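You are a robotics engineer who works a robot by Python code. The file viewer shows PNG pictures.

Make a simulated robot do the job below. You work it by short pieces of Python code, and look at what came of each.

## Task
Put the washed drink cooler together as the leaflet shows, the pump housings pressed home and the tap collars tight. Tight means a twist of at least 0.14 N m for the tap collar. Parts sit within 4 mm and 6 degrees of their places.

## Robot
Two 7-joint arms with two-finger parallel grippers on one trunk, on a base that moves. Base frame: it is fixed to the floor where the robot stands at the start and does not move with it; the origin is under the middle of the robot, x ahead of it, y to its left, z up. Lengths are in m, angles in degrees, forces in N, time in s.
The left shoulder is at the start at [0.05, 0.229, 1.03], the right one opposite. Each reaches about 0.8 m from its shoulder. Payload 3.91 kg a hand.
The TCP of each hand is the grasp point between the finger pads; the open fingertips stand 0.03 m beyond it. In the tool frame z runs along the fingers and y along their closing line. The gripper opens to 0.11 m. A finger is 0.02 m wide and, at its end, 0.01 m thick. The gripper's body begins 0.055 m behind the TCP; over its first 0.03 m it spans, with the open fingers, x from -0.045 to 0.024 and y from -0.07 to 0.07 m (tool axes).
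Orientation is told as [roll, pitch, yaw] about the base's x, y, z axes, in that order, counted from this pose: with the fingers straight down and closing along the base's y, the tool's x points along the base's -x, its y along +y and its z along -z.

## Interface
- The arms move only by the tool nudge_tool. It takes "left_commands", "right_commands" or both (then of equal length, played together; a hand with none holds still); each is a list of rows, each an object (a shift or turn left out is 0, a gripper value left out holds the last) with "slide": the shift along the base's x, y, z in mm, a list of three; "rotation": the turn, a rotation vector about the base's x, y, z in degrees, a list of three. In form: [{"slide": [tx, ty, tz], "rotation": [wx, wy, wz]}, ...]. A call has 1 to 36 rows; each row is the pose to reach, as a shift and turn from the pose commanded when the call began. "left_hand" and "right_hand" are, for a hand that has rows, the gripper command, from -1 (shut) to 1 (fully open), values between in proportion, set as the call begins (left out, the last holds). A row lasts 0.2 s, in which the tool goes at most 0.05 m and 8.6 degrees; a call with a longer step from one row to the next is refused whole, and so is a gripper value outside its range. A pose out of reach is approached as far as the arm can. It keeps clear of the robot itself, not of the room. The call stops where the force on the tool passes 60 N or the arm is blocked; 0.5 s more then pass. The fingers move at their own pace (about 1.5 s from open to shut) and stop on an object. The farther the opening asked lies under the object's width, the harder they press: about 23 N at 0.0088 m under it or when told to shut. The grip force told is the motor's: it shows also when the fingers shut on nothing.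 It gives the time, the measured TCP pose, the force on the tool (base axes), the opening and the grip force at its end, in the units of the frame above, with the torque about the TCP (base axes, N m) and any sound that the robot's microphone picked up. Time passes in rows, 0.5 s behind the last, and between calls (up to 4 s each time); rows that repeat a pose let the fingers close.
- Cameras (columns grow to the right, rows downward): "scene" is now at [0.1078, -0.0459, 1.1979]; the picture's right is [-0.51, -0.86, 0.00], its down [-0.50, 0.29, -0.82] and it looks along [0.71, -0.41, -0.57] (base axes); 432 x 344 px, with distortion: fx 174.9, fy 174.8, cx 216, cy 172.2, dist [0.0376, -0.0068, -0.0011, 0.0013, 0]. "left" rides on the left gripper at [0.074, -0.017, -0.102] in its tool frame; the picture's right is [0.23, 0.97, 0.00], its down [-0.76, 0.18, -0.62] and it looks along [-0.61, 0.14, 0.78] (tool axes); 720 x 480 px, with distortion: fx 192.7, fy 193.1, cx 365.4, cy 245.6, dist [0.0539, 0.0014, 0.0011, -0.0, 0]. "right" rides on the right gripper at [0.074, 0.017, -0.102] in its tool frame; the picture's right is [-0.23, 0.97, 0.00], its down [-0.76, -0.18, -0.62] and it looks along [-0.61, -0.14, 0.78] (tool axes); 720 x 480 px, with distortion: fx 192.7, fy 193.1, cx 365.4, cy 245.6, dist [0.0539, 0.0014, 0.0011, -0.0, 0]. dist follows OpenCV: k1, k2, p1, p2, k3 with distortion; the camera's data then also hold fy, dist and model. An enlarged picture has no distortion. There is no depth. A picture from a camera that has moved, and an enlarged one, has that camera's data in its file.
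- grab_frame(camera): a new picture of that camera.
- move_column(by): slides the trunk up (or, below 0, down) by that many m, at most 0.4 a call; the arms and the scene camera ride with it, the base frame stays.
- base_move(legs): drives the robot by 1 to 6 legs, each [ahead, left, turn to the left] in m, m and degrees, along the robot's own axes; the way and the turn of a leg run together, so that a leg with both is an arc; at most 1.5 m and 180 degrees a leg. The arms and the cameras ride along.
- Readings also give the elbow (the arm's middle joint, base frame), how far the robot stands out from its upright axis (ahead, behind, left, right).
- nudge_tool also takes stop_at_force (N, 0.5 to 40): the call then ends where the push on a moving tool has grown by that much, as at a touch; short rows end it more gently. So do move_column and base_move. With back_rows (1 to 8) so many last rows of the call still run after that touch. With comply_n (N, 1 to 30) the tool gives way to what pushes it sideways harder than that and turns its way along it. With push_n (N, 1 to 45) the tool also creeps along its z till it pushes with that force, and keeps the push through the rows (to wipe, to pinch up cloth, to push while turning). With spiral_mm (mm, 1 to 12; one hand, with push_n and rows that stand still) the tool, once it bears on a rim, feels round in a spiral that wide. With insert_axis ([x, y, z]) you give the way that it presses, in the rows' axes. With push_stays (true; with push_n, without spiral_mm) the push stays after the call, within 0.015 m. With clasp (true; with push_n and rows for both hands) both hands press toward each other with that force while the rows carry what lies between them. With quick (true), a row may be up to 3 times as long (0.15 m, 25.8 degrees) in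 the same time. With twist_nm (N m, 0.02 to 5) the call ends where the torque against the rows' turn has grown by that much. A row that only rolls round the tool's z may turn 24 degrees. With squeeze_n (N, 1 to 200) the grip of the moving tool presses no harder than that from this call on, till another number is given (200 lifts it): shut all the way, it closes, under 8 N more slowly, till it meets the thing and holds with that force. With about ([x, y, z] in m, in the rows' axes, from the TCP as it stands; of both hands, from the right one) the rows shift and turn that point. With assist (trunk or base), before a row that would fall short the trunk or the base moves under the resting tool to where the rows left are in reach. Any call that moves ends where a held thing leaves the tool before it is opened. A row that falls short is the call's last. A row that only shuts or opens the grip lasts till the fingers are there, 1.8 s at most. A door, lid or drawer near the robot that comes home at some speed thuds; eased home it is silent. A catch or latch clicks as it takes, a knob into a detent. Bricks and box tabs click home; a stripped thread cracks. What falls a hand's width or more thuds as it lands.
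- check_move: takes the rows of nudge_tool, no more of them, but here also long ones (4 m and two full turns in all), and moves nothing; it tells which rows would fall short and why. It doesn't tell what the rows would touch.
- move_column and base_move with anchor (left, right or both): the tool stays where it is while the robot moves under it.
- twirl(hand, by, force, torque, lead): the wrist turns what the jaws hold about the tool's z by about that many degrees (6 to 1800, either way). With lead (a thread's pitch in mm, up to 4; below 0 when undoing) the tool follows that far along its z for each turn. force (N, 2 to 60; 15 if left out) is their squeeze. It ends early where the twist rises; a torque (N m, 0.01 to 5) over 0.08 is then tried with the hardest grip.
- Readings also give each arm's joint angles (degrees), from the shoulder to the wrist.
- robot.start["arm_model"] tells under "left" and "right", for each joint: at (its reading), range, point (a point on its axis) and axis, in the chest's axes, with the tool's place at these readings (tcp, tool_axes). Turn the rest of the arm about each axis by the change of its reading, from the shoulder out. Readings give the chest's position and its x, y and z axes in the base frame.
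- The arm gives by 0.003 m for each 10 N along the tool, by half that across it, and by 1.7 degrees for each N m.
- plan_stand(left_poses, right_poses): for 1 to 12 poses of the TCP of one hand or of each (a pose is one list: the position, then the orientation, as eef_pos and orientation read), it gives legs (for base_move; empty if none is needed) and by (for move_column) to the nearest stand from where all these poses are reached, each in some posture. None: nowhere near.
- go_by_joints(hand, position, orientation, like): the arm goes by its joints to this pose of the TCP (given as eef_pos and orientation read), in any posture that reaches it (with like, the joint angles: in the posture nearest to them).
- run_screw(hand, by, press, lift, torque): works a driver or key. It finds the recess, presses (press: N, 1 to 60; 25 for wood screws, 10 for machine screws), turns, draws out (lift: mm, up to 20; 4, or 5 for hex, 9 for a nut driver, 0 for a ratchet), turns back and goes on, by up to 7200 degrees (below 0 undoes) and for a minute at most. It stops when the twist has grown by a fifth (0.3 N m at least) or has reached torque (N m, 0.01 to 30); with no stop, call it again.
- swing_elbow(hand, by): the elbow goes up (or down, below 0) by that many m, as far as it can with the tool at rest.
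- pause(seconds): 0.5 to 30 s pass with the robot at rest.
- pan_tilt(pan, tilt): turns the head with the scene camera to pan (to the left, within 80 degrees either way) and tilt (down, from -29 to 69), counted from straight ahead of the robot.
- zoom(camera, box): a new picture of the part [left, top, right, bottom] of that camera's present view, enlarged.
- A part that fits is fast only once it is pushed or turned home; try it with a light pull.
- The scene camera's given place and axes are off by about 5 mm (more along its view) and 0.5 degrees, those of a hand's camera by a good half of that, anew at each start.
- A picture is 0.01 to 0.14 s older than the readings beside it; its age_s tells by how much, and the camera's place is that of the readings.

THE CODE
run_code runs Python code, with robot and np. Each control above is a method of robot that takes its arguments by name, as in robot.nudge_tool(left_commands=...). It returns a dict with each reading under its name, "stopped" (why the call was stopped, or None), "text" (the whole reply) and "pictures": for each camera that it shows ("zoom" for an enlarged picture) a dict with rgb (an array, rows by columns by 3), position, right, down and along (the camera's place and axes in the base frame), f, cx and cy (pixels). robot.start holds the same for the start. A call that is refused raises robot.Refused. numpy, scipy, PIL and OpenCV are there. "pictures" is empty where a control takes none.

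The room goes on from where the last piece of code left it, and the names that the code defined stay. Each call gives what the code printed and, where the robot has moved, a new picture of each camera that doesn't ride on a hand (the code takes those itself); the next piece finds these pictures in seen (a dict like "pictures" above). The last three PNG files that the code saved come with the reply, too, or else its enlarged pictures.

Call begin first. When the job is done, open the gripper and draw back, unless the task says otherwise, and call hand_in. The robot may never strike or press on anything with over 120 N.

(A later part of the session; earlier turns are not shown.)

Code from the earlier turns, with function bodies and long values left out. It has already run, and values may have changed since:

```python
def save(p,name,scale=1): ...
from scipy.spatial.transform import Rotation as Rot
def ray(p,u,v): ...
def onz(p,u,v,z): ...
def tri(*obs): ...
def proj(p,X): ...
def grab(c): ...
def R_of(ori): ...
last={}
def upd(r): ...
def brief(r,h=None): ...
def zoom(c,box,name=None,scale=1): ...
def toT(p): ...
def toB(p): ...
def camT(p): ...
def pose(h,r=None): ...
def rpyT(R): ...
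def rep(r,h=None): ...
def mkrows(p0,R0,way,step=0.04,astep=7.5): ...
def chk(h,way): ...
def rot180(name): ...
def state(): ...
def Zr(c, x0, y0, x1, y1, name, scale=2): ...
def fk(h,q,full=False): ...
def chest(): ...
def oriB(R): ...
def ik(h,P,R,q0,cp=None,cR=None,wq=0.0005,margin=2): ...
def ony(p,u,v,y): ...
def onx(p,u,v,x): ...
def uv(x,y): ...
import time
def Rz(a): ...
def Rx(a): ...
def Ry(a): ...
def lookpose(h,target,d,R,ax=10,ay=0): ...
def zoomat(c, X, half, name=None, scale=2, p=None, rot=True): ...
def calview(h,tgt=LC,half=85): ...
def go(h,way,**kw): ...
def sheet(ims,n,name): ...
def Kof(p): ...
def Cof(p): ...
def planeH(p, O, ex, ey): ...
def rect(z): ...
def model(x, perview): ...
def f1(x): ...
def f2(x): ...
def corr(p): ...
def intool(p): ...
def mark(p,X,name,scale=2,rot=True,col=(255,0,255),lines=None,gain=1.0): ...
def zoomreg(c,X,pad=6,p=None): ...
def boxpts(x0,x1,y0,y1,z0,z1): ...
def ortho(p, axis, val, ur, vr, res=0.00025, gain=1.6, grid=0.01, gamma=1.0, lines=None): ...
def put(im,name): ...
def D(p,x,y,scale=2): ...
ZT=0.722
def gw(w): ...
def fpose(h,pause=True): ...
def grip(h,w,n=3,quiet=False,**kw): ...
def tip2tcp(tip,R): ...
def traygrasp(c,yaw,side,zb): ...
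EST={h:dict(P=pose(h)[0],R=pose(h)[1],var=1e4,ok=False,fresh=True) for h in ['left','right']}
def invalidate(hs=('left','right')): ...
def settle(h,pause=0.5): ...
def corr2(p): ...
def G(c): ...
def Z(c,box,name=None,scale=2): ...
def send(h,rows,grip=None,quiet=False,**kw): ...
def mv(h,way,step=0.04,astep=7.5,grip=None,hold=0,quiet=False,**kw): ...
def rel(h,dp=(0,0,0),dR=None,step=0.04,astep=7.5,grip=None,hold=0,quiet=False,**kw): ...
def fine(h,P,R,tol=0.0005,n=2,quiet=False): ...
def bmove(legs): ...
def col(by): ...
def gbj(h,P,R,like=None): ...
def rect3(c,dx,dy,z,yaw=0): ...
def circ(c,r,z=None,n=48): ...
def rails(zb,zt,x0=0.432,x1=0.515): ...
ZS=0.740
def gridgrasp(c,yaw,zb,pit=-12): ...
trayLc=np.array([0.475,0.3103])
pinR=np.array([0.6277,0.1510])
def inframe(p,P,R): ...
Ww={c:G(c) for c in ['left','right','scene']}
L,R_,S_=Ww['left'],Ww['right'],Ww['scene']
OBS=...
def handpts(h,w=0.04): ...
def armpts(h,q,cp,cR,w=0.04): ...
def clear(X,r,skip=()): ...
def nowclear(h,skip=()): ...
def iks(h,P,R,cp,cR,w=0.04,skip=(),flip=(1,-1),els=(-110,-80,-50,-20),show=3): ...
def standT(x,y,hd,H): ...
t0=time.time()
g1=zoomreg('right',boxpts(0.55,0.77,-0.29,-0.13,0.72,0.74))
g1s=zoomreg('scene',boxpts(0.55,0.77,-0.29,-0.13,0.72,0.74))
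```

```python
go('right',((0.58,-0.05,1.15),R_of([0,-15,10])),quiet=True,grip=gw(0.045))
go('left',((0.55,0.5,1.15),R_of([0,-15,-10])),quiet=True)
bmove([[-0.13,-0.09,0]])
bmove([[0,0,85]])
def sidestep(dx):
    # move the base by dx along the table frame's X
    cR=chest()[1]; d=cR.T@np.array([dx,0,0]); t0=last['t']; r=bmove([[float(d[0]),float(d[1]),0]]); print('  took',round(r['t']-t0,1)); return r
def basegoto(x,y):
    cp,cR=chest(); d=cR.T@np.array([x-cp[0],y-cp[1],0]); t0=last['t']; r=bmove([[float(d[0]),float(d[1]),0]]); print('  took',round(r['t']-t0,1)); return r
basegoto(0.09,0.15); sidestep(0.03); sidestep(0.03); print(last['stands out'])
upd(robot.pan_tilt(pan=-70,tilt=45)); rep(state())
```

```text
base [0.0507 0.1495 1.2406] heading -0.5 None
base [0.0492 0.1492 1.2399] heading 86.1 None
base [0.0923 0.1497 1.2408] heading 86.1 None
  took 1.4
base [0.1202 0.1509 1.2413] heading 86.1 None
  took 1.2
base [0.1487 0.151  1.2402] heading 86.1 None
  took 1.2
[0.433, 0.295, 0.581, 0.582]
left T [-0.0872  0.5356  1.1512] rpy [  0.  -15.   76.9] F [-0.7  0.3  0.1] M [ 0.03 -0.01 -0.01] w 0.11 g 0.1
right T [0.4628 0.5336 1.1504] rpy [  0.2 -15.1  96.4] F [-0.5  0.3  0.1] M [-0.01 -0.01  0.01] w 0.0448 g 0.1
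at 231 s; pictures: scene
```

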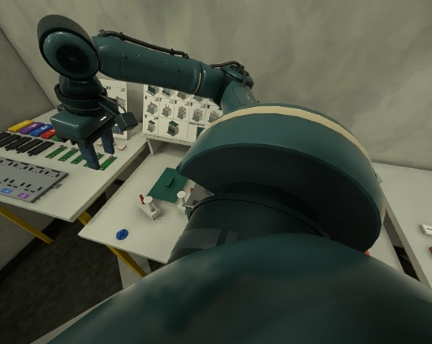

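```python
sidestep(0.02); sidestep(0.02)
r=go('left',[((0.05,0.56,1.1),R_of([0,-10,40])),((0.2,0.58,1.0),R_of([0,-10,-20]))],quiet=True)
settle('left'); Lg=G('left'); mark(Lg,None,'left.png',gain=1.5);
```

```text
base [0.1692 0.1503 1.2403] heading 86.1 None
  took 1.1
base [0.1907 0.1499 1.241 ] heading 86.1 None
  took 1.3
at 238 s; pictures: scene, left.png
```

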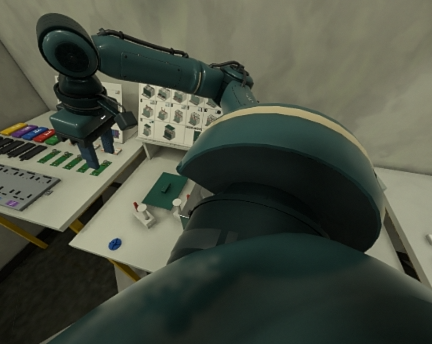

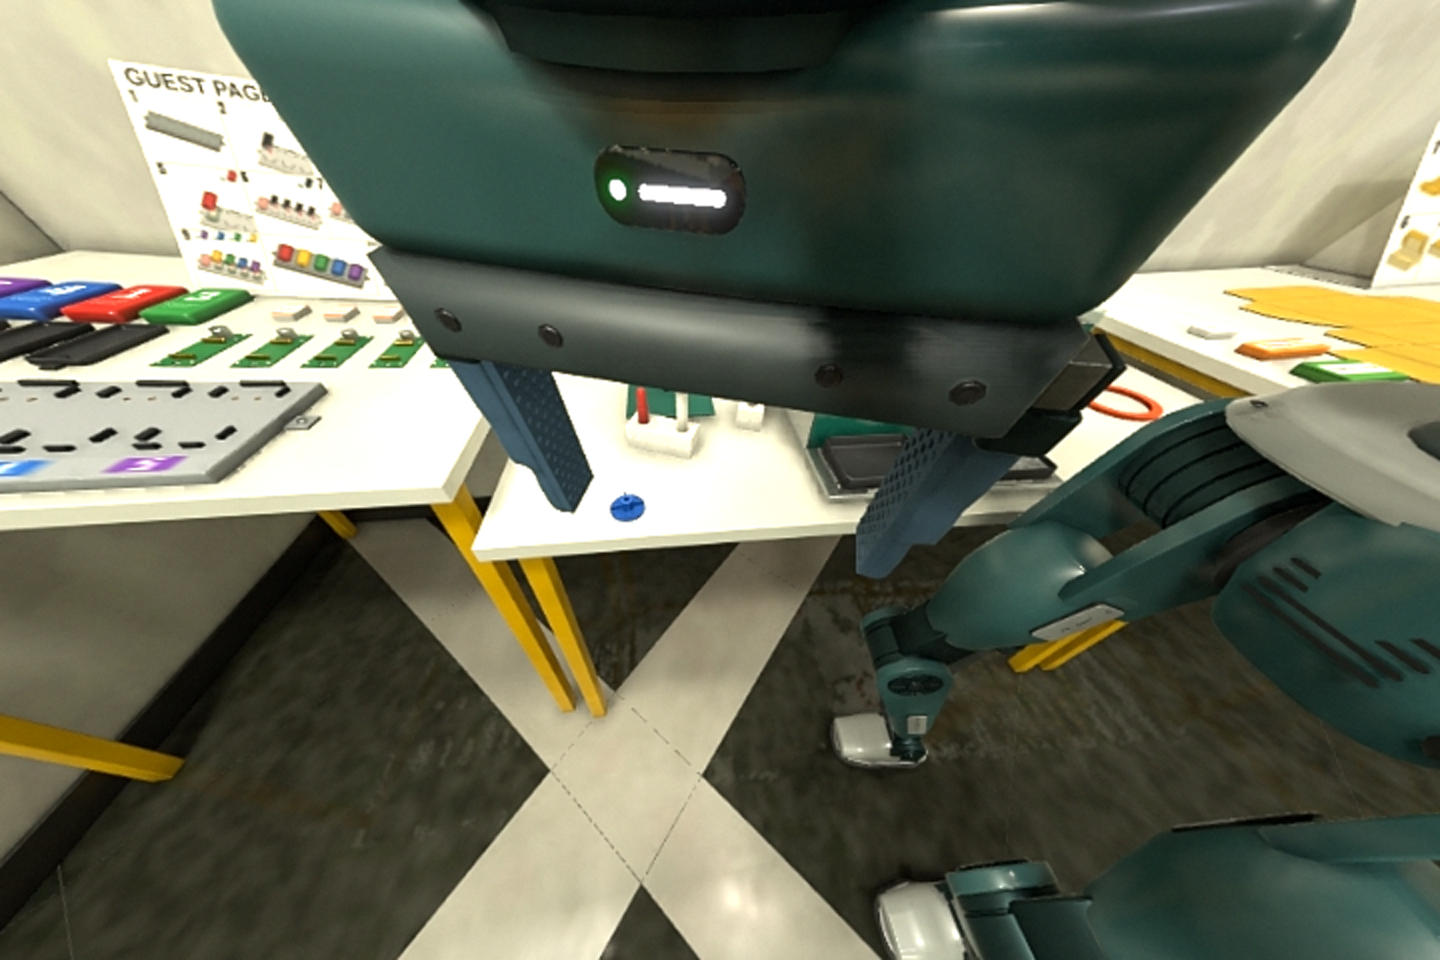

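```python
def safe(h,way,seg=0.06,aseg=30,minc=0.012,skip=(),step=0.03,grip=None,verbose=False,**kw):
    if isinstance(way,tuple): way=[way]
    if EST[h]['var']>100: settle(h)
    pa,Ra=EST[h]['P'],EST[h]['R']; pts=[]
    for pb,Rb in way:
        pb=np.array(pb,float); Rb=Ra if Rb is None else Rb; w=Rot.from_matrix(Rb@Ra.T).as_rotvec()
        n=int(max(1,np.ceil(np.linalg.norm(pb-pa)/seg),np.ceil(np.degrees(np.linalg.norm(w))/aseg)))
        pts+=[(pa+(pb-pa)*i/n,Rot.from_rotvec(w*i/n).as_matrix()@Ra) for i in range(1,n+1)]; pa,Ra=pb,Rb
    t=chk(h,way)
    if not t.startswith('every'): print('NOT MOVED:',t); return False
    for P,R in pts:
        q,e,ea=ik(h,P,R,last[h+'_joint angles']); c=clear(*armpts(h,q,*chest(),last[h+'_gripper_width']),skip)
        if c[0]<minc: print('HALT before',P,c,np.round(q)); return False
        r=mv(h,(P,R),step=step,quiet=True,grip=grip,**kw); grip=None
        if verbose: print(P.round(3),nowclear(h,skip),last[h+'_joint angles'],toT(last[h+'_elbow']).round(3))
        if r['stopped'] or 'out of reach' in r['text']: return False
    print(h,'clear',nowclear(h,skip),last[h+'_joint angles'],'elbow',toT(last[h+'_elbow']).round(3),'H',round(chest()[0][2],3))
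    return True
Rf=Rz(181)@R_of([0,-8,0]); Pf=tip2tcp((0.8083,0.3188,ZT+0.013),Rf)
safe('right',[((0.70,0.42,1.12),R_of([0,-10,140])),((Pf[0],Pf[1],1.04),Rf)],seg=0.1,verbose=True)
```

```text
[0.568 0.494 1.14 ] (0.2225, 'domeL', 50) [76.9, 85.6, -58.7, 123.3, 95.9, -92.7, 13.1] [0.73  0.204 1.238]
[0.634 0.457 1.13 ] (0.1871, 'domeL', 50) [73.7, 98.3, -60.4, 118.8, 102.0, -89.3, -17.5] [0.731 0.141 1.255]
[0.7  0.42 1.12] (0.1653, 'domeL', 50) [72.2, 106.3, -63.7, 110.6, 105.6, -90.2, -47.6] [0.719 0.102 1.267]
[0.756 0.369 1.08 ] (0.1209, 'leaf2', 43) [73.4, 112.9, -74.7, 105.1, 104.9, -86.9, -82.0] [0.711 0.067 1.276]
[0.812 0.319 1.04 ] (0.0711, 'leaf2', 43) [72.4, 115.6, -83.4, 96.2, 103.9, -83.3, -115.6] [0.702 0.055 1.277]
right clear (0.0711, 'leaf2', 43) [72.4, 115.6, -83.4, 96.2, 103.9, -83.3, -115.6] elbow [0.702 0.055 1.277] H 1.241
at 244 s; pictures: scene
```

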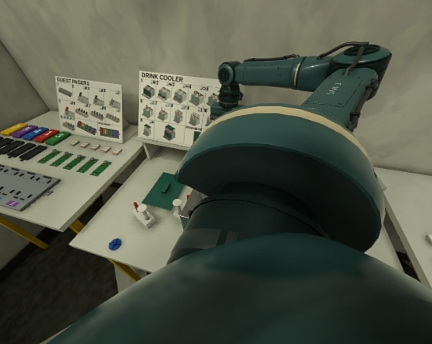

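```python
ok=safe('right',(Pf+[0,0,0.035],Rf),seg=0.05,step=0.02,verbose=True,stop_at_force=8)
if ok:
    fine('right',Pf+[0,0,0.035],Rf)
    z=zoomreg('right',boxpts(0.76,0.86,0.25,0.39,0.72,0.77))
    mark(z,None,'z.png',gain=2,lines=[rect3((0.8083,0.3188),0.077,0.110,0.731,1),rect3((0.8083,0.3188),0.008,0.026,0.7445,1)])
```

```text
[0.812 0.319 0.992] (0.0505, 'leaf2', 43) [71.1, 113.2, -90.8, 94.4, 103.7, -74.8, -116.9] [0.708 0.068 1.272]
[0.812 0.319 0.944] (0.0501, 'leaf2', 43) [73.5, 109.7, -101.2, 91.9, 103.0, -66.7, -117.7] [0.716 0.08  1.266]
[0.812 0.319 0.896] (0.037, 'stops', 10) [71.8, 104.9, -108.8, 87.8, 105.8, -57.5, -119.9] [0.723 0.103 1.258]
[0.812 0.319 0.848] (0.0318, 'cooler', 10) [69.5, 99.1, -115.2, 83.0, 110.9, -49.4, -122.8] [0.727 0.132 1.244]
[0.812 0.319 0.8  ] (0.0315, 'cooler', 10) [65.4, 91.0, -121.9, 76.0, 121.2, -40.6, -128.8] [0.729 0.169 1.226]
right clear (0.0315, 'cooler', 10) [65.4, 91.0, -121.9, 76.0, 121.2, -40.6, -128.8] elbow [0.729 0.169 1.226] H 1.24
right at [0.813  0.3193 0.8   ] [  -0.1   -7.9 -179.1] err mm [-0.5 -0.4 -0.3]
at 258 s; pictures: scene, z.png
```

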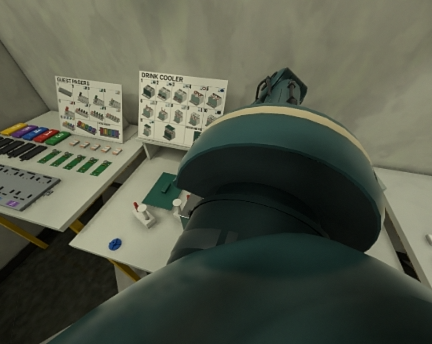

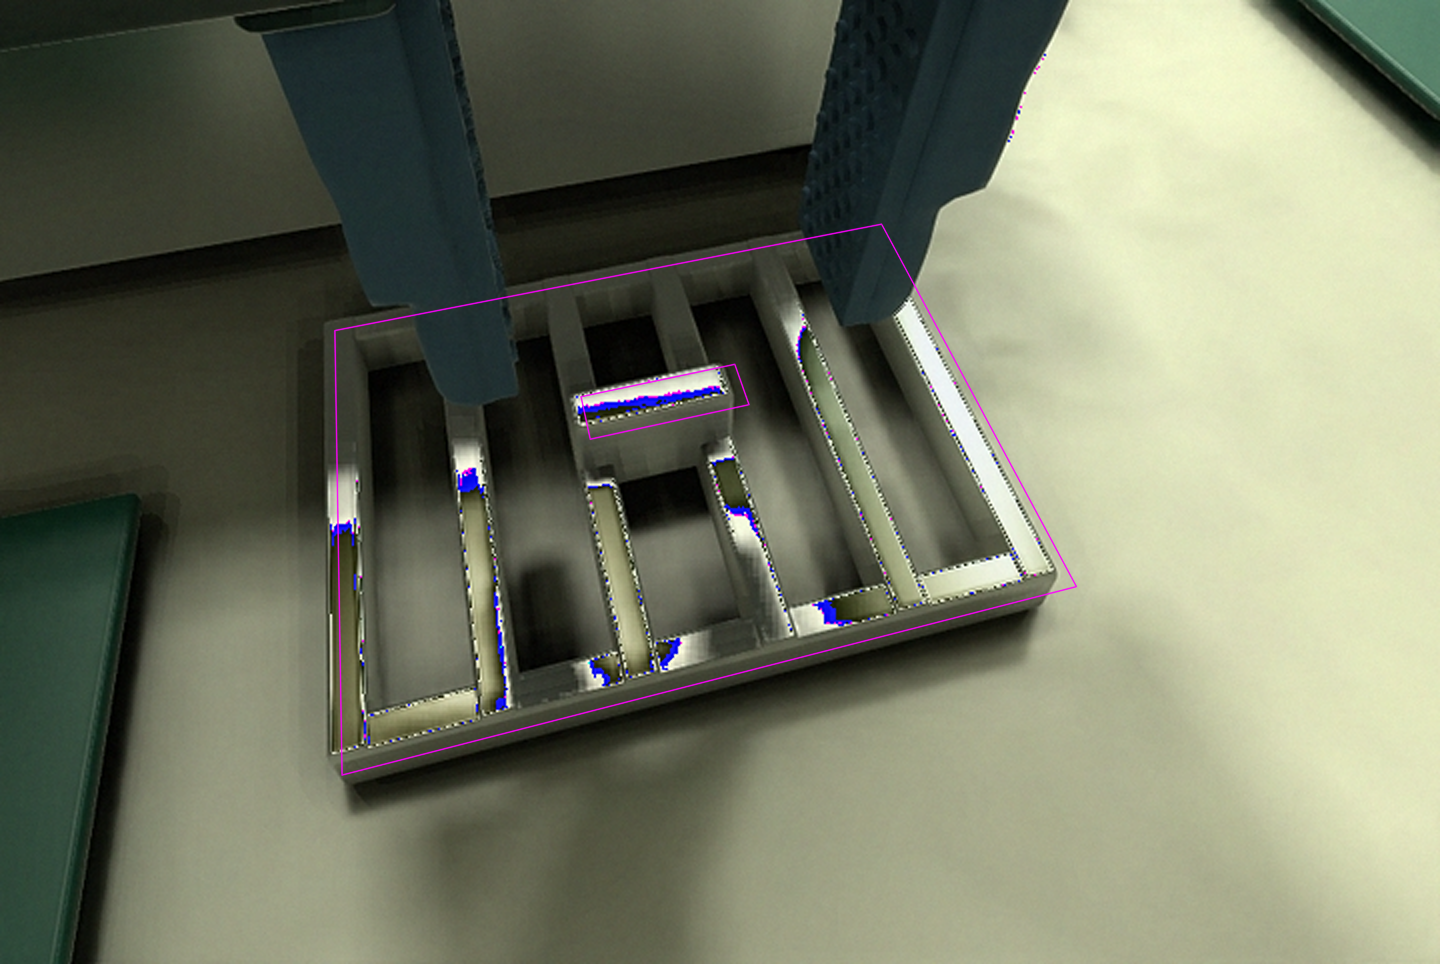

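```python
_mark=mark
def mark(p,X,name,scale=2,rot=True,col=(255,0,255),lines=None,gain=1.0): return _mark(p,X,name,scale,rot,col,lines,float(gain))
cs=[onz(*D(z,*xy),0.7305) for xy in [(325,323),(331,752),(1056,572)]]; print(cs)
ctr=(cs[0]+cs[2])/2; v=cs[2]-cs[1]; yaw=np.degrees(np.arctan2(v[1],v[0]))-90; print(ctr,yaw,np.linalg.norm(v),np.linalg.norm(cs[1]-cs[0]))
print([onz(*D(z,*xy),0.7435) for xy in [(571,397),(580,424),(730,392),(720,366)]])
```

```text
[array([0.7682, 0.2612, 0.7305]), array([0.8444, 0.2629, 0.7305]), array([0.843 , 0.3728, 0.7305])]
[0.8056 0.317  0.7305] 0.7372990732482805 0.10990326670657179 0.07617660320394082
[array([0.8037, 0.3042, 0.7435]), array([0.809 , 0.3048, 0.7435]), array([0.8086, 0.3298, 0.7435]), array([0.8033, 0.3295, 0.7435])]
at 258 s; pictures: none, as the robot has not moved
```

```python
Rf=Rz(180.8)@R_of([0,-8,0]); Pf=tip2tcp((0.806,0.317,ZT+0.013),Rf)
mv('right',(Pf+[0,0,0.025],Rf),step=0.01,quiet=True)
r=mv('right',(Pf,Rf),step=0.008,stop_at_force=4)
fine('right',Pf,Rf,n=1); print(nowclear('right'))
r=grip('right',0,n=5)
assert 0.02<r['right_gripper_width']<0.028
safe('right',[(Pf+[0.004,0,0.04],Rf),(Pf+[0.004,0,0.27],Rf)],seg=0.08,step=0.02,stop_at_force=10)
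rep(last,'right') if False else None
z=zoomreg('right',[EST['right']['P']+d for d in np.array(boxpts(-.05,.05,-.07,.07,-.05,0))]); mark(z,None,'z.png',gain=1.5);
```

```text
right T [0.8117 0.3173 0.763 ] rpy [  -0.1   -7.9 -179. ] F [ 0.3  0.2 -0.1] M [-0.01  0.01 -0.03] w 0.0448 g 0.1
   right joints allow a turn about the tool's z of: [310.0, -30.0]
right at [0.8105 0.3171 0.7644] [  -0.1   -7.9 -179.1] err mm [-0.3 -0.1  0.3]
(0.0314, 'cooler', 10)
right T [0.8118 0.3176 0.7646] rpy [  -0.1   -7.9 -179.1] F [-0.7  1.2 -0.4] M [-0.01 -0.01  0.04] w 0.0263 g 23.3
   right joints allow a turn about the tool's z of: [310.0, -30.0]
right clear (0.0678, 'leaf2', 43) [67.4, 115.4, -81.7, 94.7, 106.2, -80.8, -117.3] elbow [0.701 0.06  1.287] H 1.24
at 276 s; pictures: scene, z.png
```

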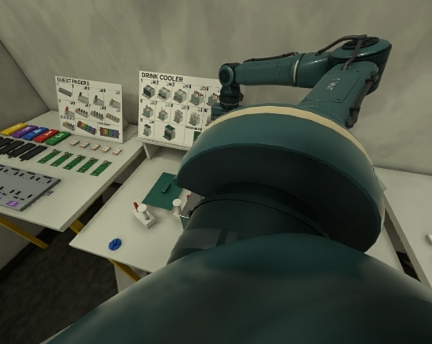

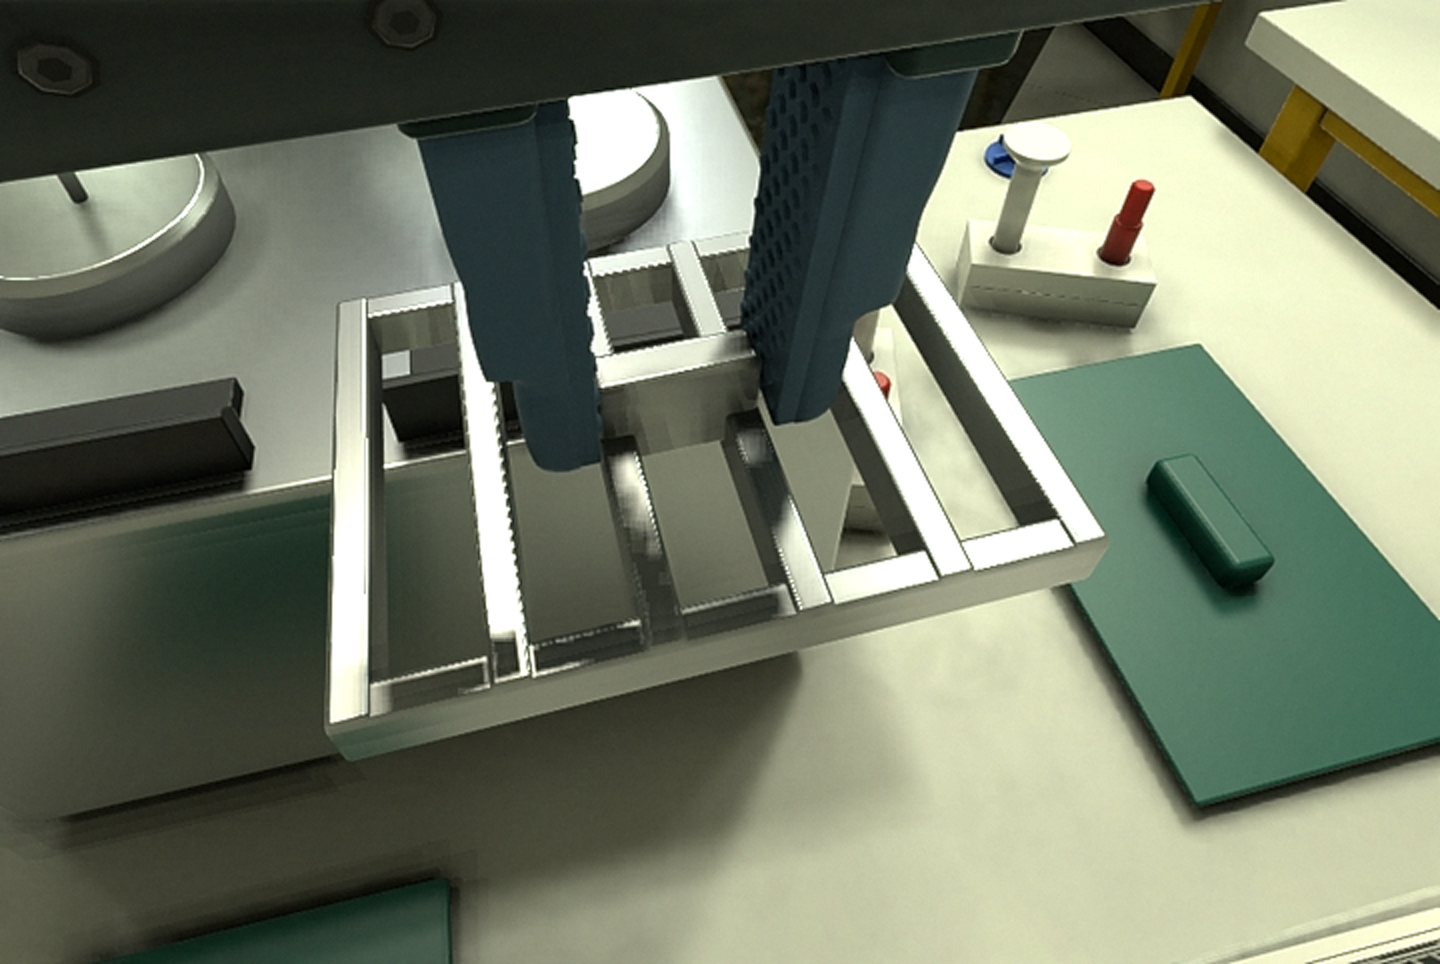

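```python
safe('right',[((0.74,0.34,1.06),Rz(100)@R_of([0,-8,0]))],seg=0.1,aseg=45)
go('left',((0.05,0.56,1.12),R_of([0,-10,60])),quiet=True)
basegoto(0.05,0.13); bmove([[0,0,-40]])
rep(state())
Pg2,Rg2=gridgrasp(trayLc,0,ZS+0.004,pit=-8)
safe('right',[((0.48,0.2,1.04),Rz(20)@R_of([0,-8,0])),((0.44,0.31,1.0),Rg2),(Pg2+[-0.02,0,0.06],Rg2)],seg=0.1,aseg=45,verbose=True,minc=0.008)
```

```text
right clear (0.1109, 'domeL', 50) [63.5, 123.9, -75.2, 117.8, 102.4, -69.0, -20.1] elbow [0.68  0.028 1.313] H 1.24
base [0.0507 0.1276 1.238 ] heading 86.4 None
  took 1.9
base [0.0504 0.1278 1.238 ] heading 45.9 None
left T [0.2079 0.5294 1.1197] rpy [  0.5 -10.1  19.4] F [-0.2 -0.5  0.2] M [0.01 0.03 0.  ] w 0.11 g 0.0
right T [ 0.5958 -0.0839  1.0604] rpy [ 0.  -8.1 60. ] F [-0.6  0.2 -0.3] M [ 0.01 -0.01 -0.01] w 0.0263 g 23.0
[ 0.566 -0.012  1.056] (0.144, 'domeR', 50) [59.7, 118.6, -69.2, 128.8, 95.9, -68.0, 8.0] [ 0.376 -0.271  1.311]
[0.537 0.058 1.051] (0.112, 'domeR', 50) [56.2, 106.1, -61.5, 135.5, 88.2, -74.0, 38.1] [ 0.432 -0.244  1.287]
[0.509 0.129 1.045] (0.1053, 'domeR', 47) [55.6, 86.3, -56.1, 137.1, 80.9, -88.0, 65.8] [ 0.498 -0.181  1.225]
[0.48 0.2  1.04] (0.12, 'cooler', 47) [60.8, 65.3, -60.2, 133.5, 75.2, -100.1, 88.6] [ 0.538 -0.091  1.176]
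[0.46  0.255 1.02 ] (0.1106, 'cooler', 47) [61.0, 51.0, -63.9, 126.9, 69.1, -104.8, 104.5] [ 0.547 -0.022  1.142]
[0.44 0.31 1.  ] (0.1098, 'cooler', 47) [67.9, 40.1, -74.6, 117.7, 68.2, -102.3, 118.4] [0.544 0.044 1.15 ]
[0.445 0.31  0.923] (0.0674, 'cooler', 50) [61.1, 40.1, -80.4, 112.5, 59.0, -93.2, 116.4] [0.536 0.033 1.121]
[0.451 0.31  0.847] (0.0346, 'cooler', 12) [54.2, 38.0, -83.8, 103.9, 51.3, -84.4, 113.6] [0.523 0.035 1.088]
right clear (0.0346, 'cooler', 12) [54.2, 38.0, -83.8, 103.9, 51.3, -84.4, 113.6] elbow [0.523 0.035 1.088] H 1.238
at 296 s; pictures: scene
```

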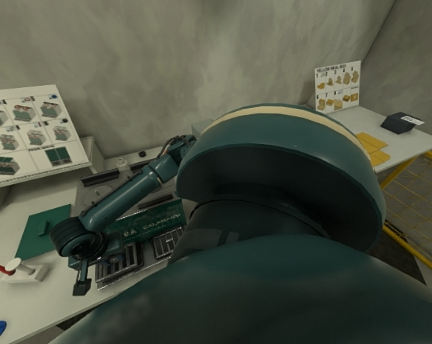

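```python
upd(robot.pan_tilt(pan=-25,tilt=48))
safe('right',(Pg2+[0,0,0.025],Rg2),minc=0.008,step=0.012)
fine('right',Pg2+[0,0,0.025],Rg2)
z=zoomreg('right',boxpts(0.42,0.53,0.24,0.38,0.74,0.79))
mark(z,None,'z.png',gain=1.8,lines=[rect3(trayLc,0.077,0.110,ZS+0.004+0.025+0.0085),rect3(trayLc,0.087,0.121,0.76)]);
```

```text
right clear (0.0142, 'cooler', 12) [52.6, 37.7, -85.4, 97.2, 50.0, -78.6, 110.1] elbow [0.518 0.03  1.081] H 1.238
right at [0.4707 0.3104 0.812 ] [-0.1 -8.1 -0.1] err mm [ 0.1 -0.1 -0.3]
at 301 s; pictures: scene, z.png
```

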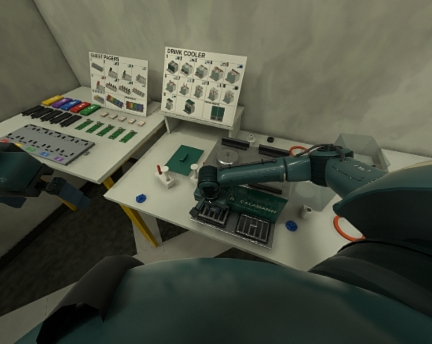

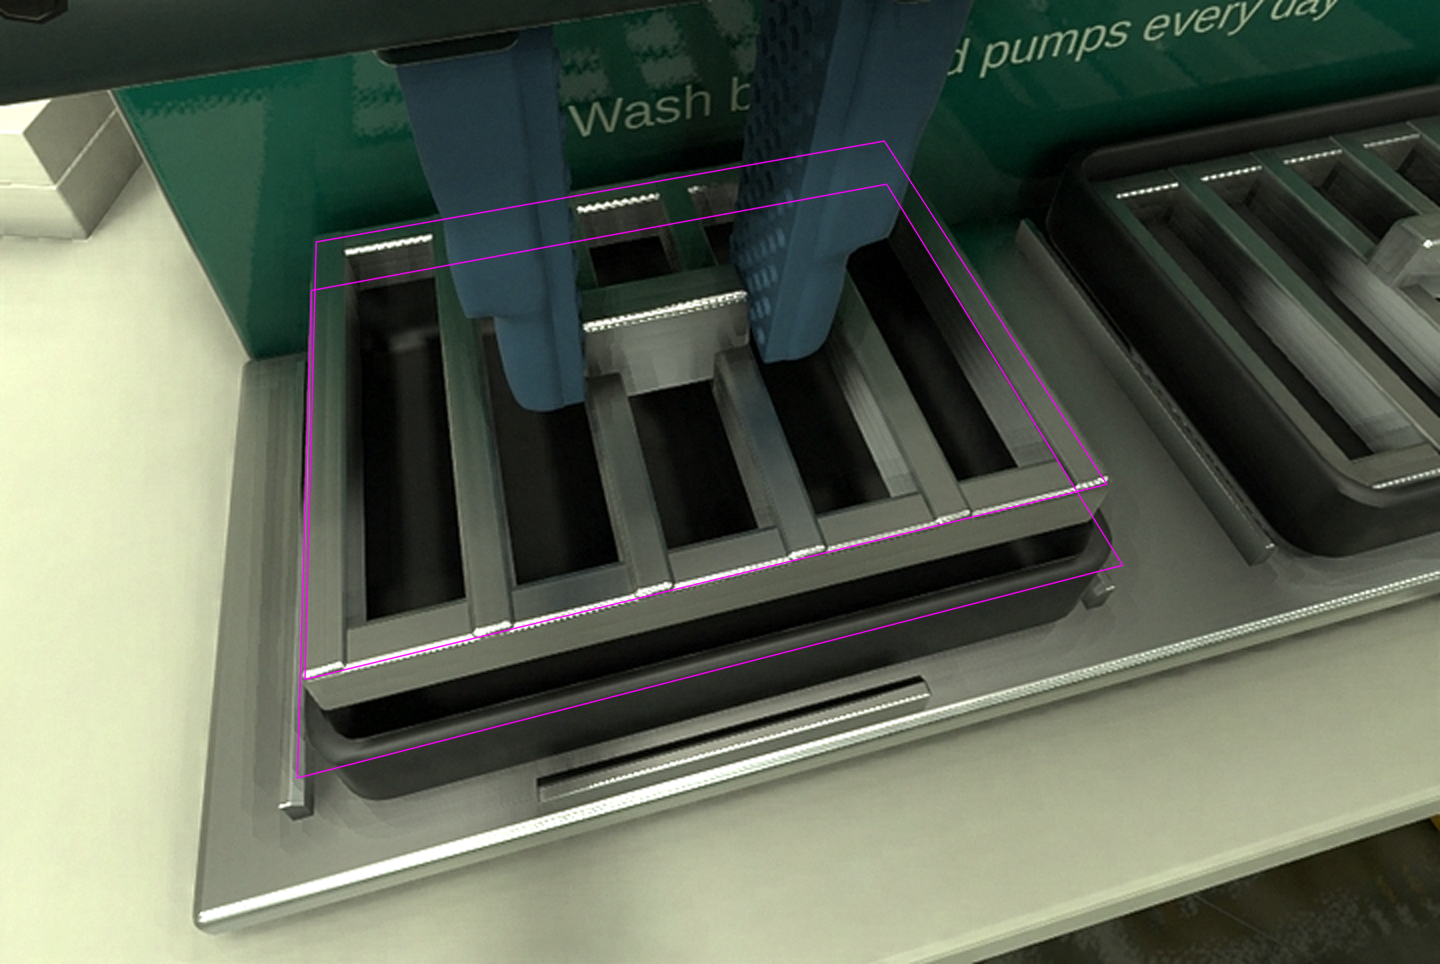

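```python
Pg2=Pg2+[0.0005,-0.0006,0]
mv('right',(Pg2+[0,0,0.022],Rg2),step=0.01,quiet=True)
r=rel('right',(0,0,-0.026),step=0.002,stop_at_force=3)
p,_=settle('right'); print('z error mm',(p-Pg2)*1000)
if p[2]-Pg2[2]<0.005:
    grip('right',0.038,n=3,quiet=True)
    rel('right',(-0.012,0,0.055),step=0.015,quiet=True); settle('right')
z=zoomreg('right',boxpts(0.42,0.53,0.08,0.38,0.74,0.77))
mark(z,None,'z.png',gain=1.8);
```

```text
right T [0.4733 0.3104 0.788 ] rpy [-0.  -8.1 -0.1] F [-0.1  0.3  0. ] M [-0.08  0.04  0.  ] w 0.0263 g 22.6
STOPPED stopped in row 12 (right hand): the force on the tool changed by as much as was asked; the commanded pose now lies on the row's line, as far along as the tool got
   right joints allow a turn about the tool's z of: [110.0, -300.0] | stopped in row 12 (right hand): the force on the tool changed by as much as was asked; the commanded pose now lies on the row's line, as far along as the tool got
z error mm [0.9312 0.7657 1.1934]
at 308 s; pictures: scene, z.png
```

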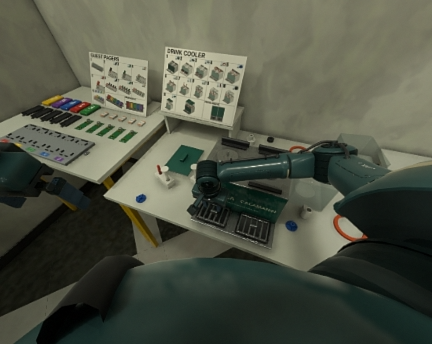

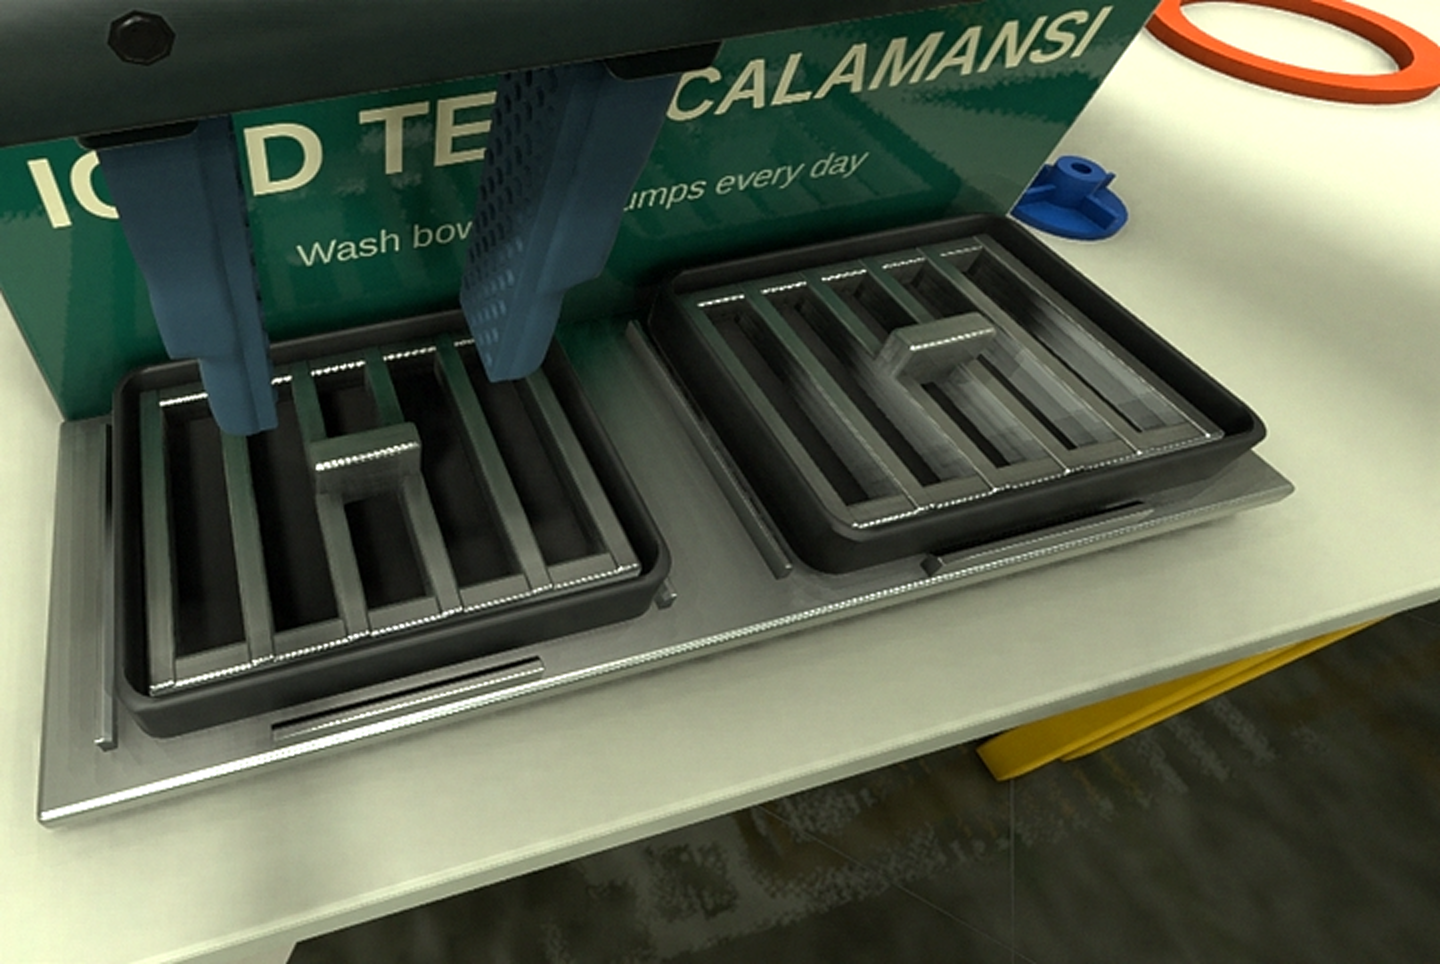

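```python
safe('right',[((0.44,0.3,1.0),R_of([0,-8,0])),((0.48,0.2,1.1),R_of([0,-8,40]))],seg=0.2,aseg=60,grip=gw(0.03))
hd=np.degrees(np.arctan2(chest()[1][1,0],chest()[1][0,0]))
bmove([[0,0,-hd]]); basegoto(0.13,0.12); upd(robot.pan_tilt(pan=0,tilt=45)); rep(state())
R0_=R_of([0,0,0])
gc=np.array([0.6251,-0.2000]); Pk=tip2tcp((gc[0],gc[1]-0.0499,ZT+0.002),R0_)
safe('right',[((0.6,-0.24,1.0),R0_),(Pk+[0,0,0.03],R0_)],seg=0.15)
fine('right',Pk+[0,0,0.025],R0_)
z=zoomreg('right',boxpts(0.56,0.69,-0.28,-0.14,0.72,0.76))
mark(z,None,'z.png',gain=1.5,lines=[circ(gc,0.0567,0.728),circ(gc,0.0437,0.728),circ(gc,0.0567,0.722)]);
```

```text
right clear (0.164, 'domeR', 47) [74.1, 67.9, -61.2, 133.4, 87.8, -101.1, 68.8] elbow [ 0.541 -0.095  1.215] H 1.238
base [0.0504 0.1273 1.2377] heading -0.1 None
base [0.1309 0.1215 1.2386] heading -0.1 None
  took 1.4
left T [0.5279 0.2877 1.1181] rpy [  0.4 -10.1 -26.6] F [-0.2  0.4 -0.6] M [ 0.01 -0.02 -0.02] w 0.11 g 0.0
right T [ 0.4795 -0.1372  1.098 ] rpy [ 0.3 -7.9 -6.1] F [ 0.5 -0.6  0.7] M [0.   0.   0.02] w 0.0301 g 0.0
right clear (0.0448, 'rtable', 1) [50.1, 45.9, -72.9, 64.2, 70.6, -67.1, 17.8] elbow [ 0.36  -0.316  1.097] H 1.238
right at [ 0.6249 -0.2501  0.779 ] [ 0.1 -0.1 -0. ] err mm [ 0.2  0.2 -0. ]
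at 324 s; pictures: scene, z.png
```

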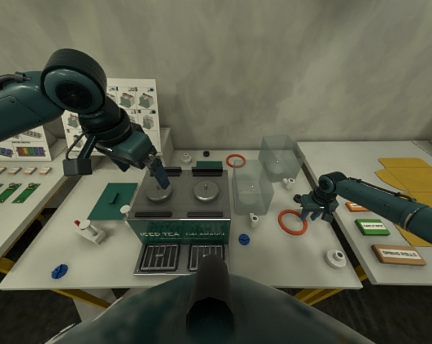

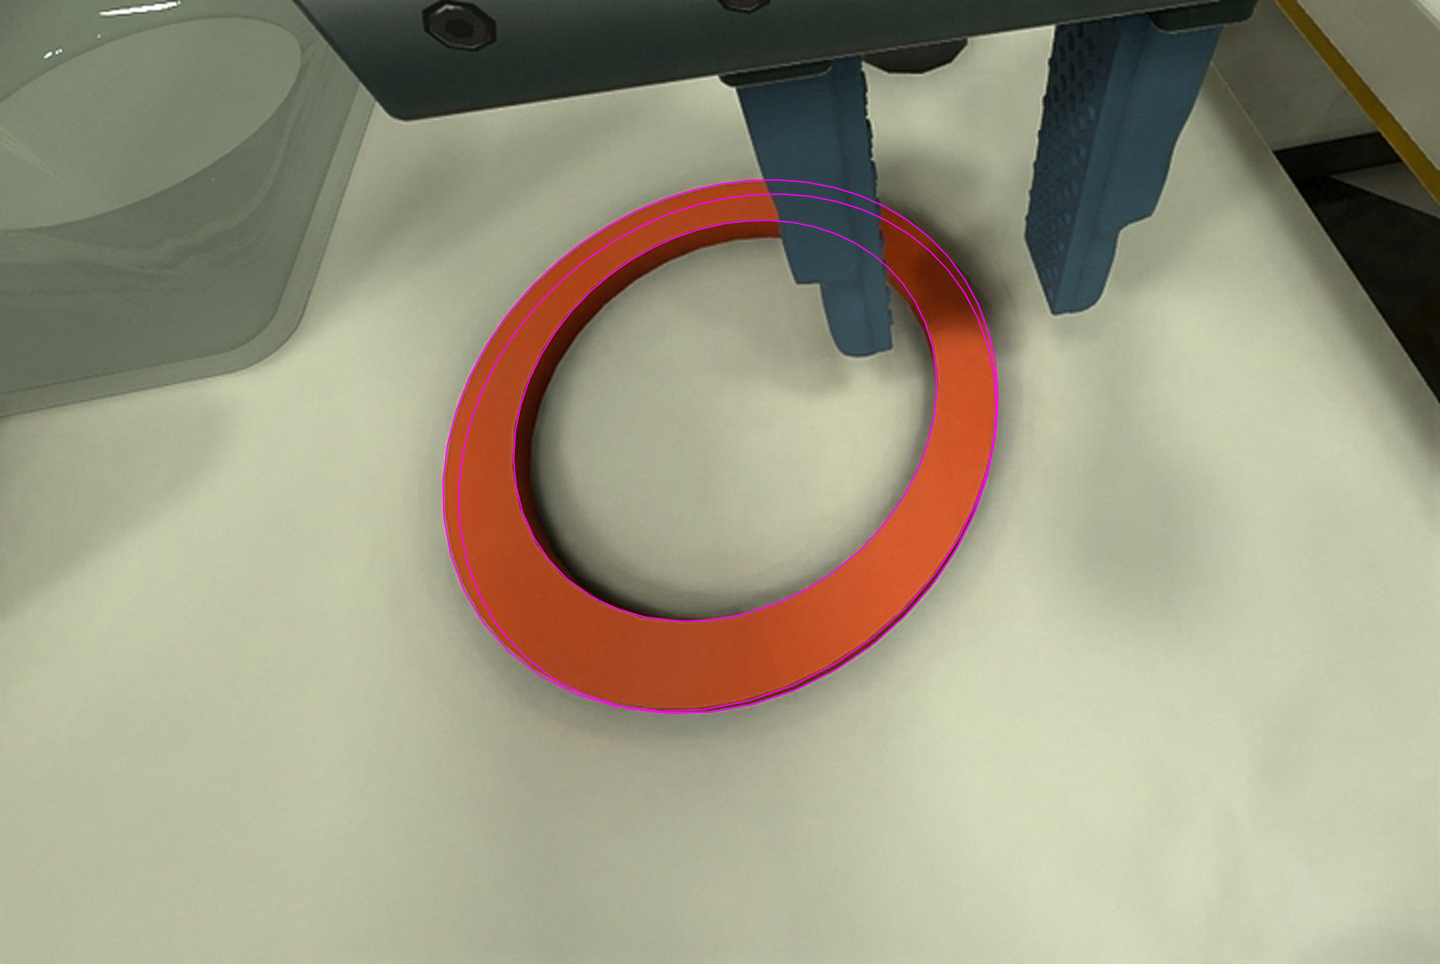

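```python
mv('right',(Pk+[0,0,0.005],R0_),step=0.01,quiet=True)
r=rel('right',(0,0,-0.010),step=0.001,stop_at_force=2.5)
p,_=settle('right'); print('tip z at touch',p[2]-0.03, robot.pause(seconds=1)['right_contact_force'])
```

```text
right T [ 0.6259 -0.248   0.7503] rpy [ 0.1  0.  -0. ] F [-1.   0.6  1.6] M [-0.04  0.02  0.  ] w 0.0304 g 0.1
   right joints allow a turn about the tool's z of: [160.0, -190.0]
tip z at touch 0.7193956843038269 [0.5, -1.0, 3.5]
at 329 s; pictures: scene
```

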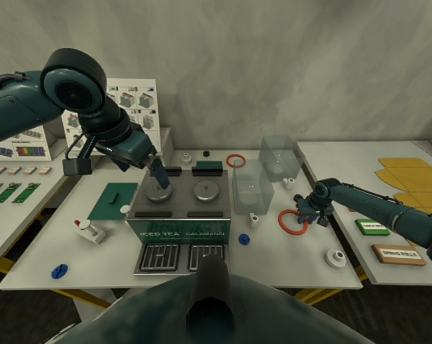

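```python
ZT=0.720
rel('right',(0,0,0.004),step=0.002,quiet=True)
Pk=tip2tcp((gc[0],gc[1]-0.0497,ZT+0.0028),R0_); fine('right',Pk,R0_,n=1)
r=grip('right',0,n=5)
rel('right',(0,0,0.02),step=0.005); settle('right'); upd(robot.pause(seconds=2))
z=zoomreg('right',boxpts(0.56,0.69,-0.28,-0.14,0.72,0.76))
mark(z,None,'z.png',gain=1.5,lines=[circ(gc,0.0567,0.748),circ(gc,0.0437,0.748),circ(gc,0.0437,0.740)]);
```

```text
right at [ 0.6246 -0.2495  0.7528] [ 0.1 -0.1 -0.1] err mm [ 0.5 -0.2  0. ]
right T [ 0.6248 -0.249   0.7531] rpy [ 0.1 -0.1 -0.1] F [-0.6 -0.8 -0.7] M [-0.02 -0.01 -0.01] w 0.0128 g 23.4
   right joints allow a turn about the tool's z of: [160.0, -190.0]
right T [ 0.6267 -0.2493  0.7731] rpy [ 0.1 -0.1 -0.1] F [ 0.3 -0.9 -0.5] M [-0.01 -0.01  0.  ] w 0.0128 g 23.1
   right joints allow a turn about the tool's z of: [160.0, -190.0]
at 337 s; pictures: scene, z.png
```

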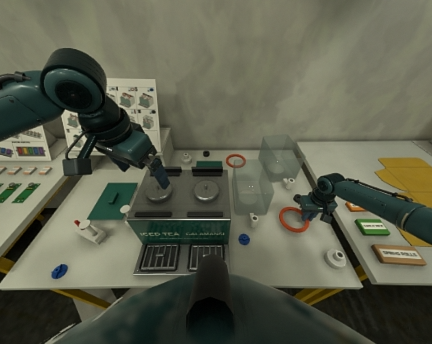

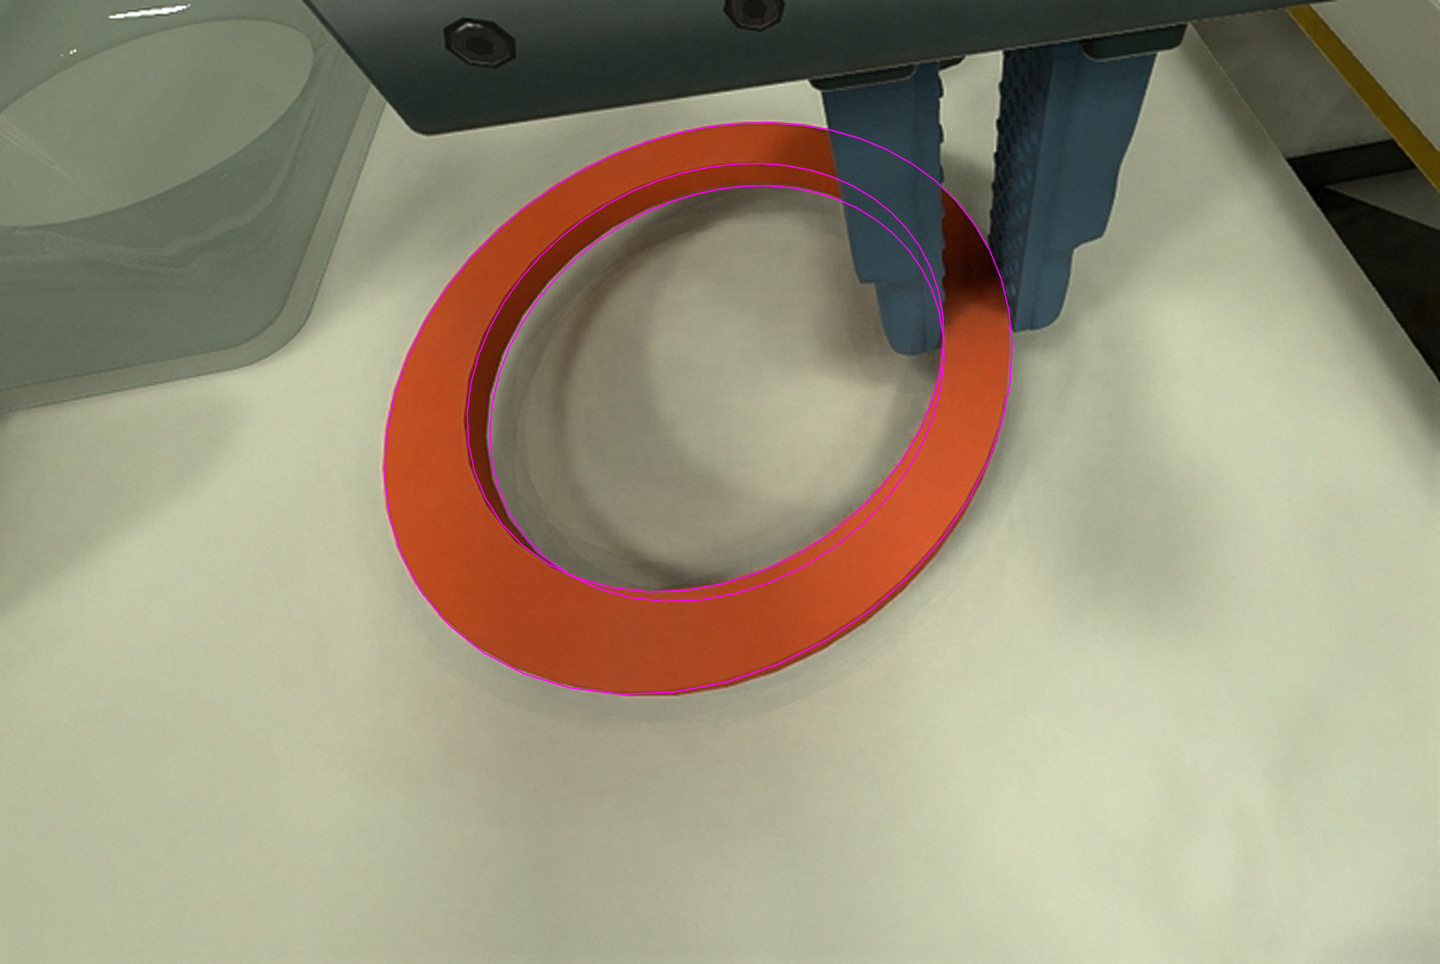

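```python
go('left',((0.56,0.42,1.03),R_of([0,-40,-50])),quiet=True)
def gasketpose(pin,tipz,side=-1): return tip2tcp((pin[0],pin[1]+side*0.0497,tipz),R0_)
safe('right',[((0.62,-0.25,1.03),R0_),(gasketpose(pinR,0.99),R0_),(gasketpose(pinR,0.965),R0_)],seg=0.15,step=0.03)
fine('right',gasketpose(pinR,0.962),R0_); settle('left',0)
def domelines(pin): return [circ(pin,0.039,0.932),circ(pin,0.0425,0.9275),circ(pin,0.0425,0.910),[np.r_[pin,0.932],np.r_[pin,0.953]]]
zt=0.962-0.0028
for c in ['left','right']:
    z=zoomreg(c,boxpts(0.57,0.69,0.09,0.21,0.91,0.97))
    mark(z,None,c+'.png',gain=1.8,lines=[circ(pinR,0.0567,zt+0.008),circ(pinR,0.0437,zt+0.008)]+domelines(pinR))
```

```text
right clear (0.0347, 'domeR', 50) [72.8, 12.5, -74.9, 79.1, 71.3, -97.3, 63.0] elbow [ 0.475 -0.156  1.153] H 1.238
right at [0.6278 0.1016 0.992 ] [ 0.  -0.1  0. ] err mm [-0.1 -0.3  0. ]
at 349 s; pictures: scene, left.png, right.png
```

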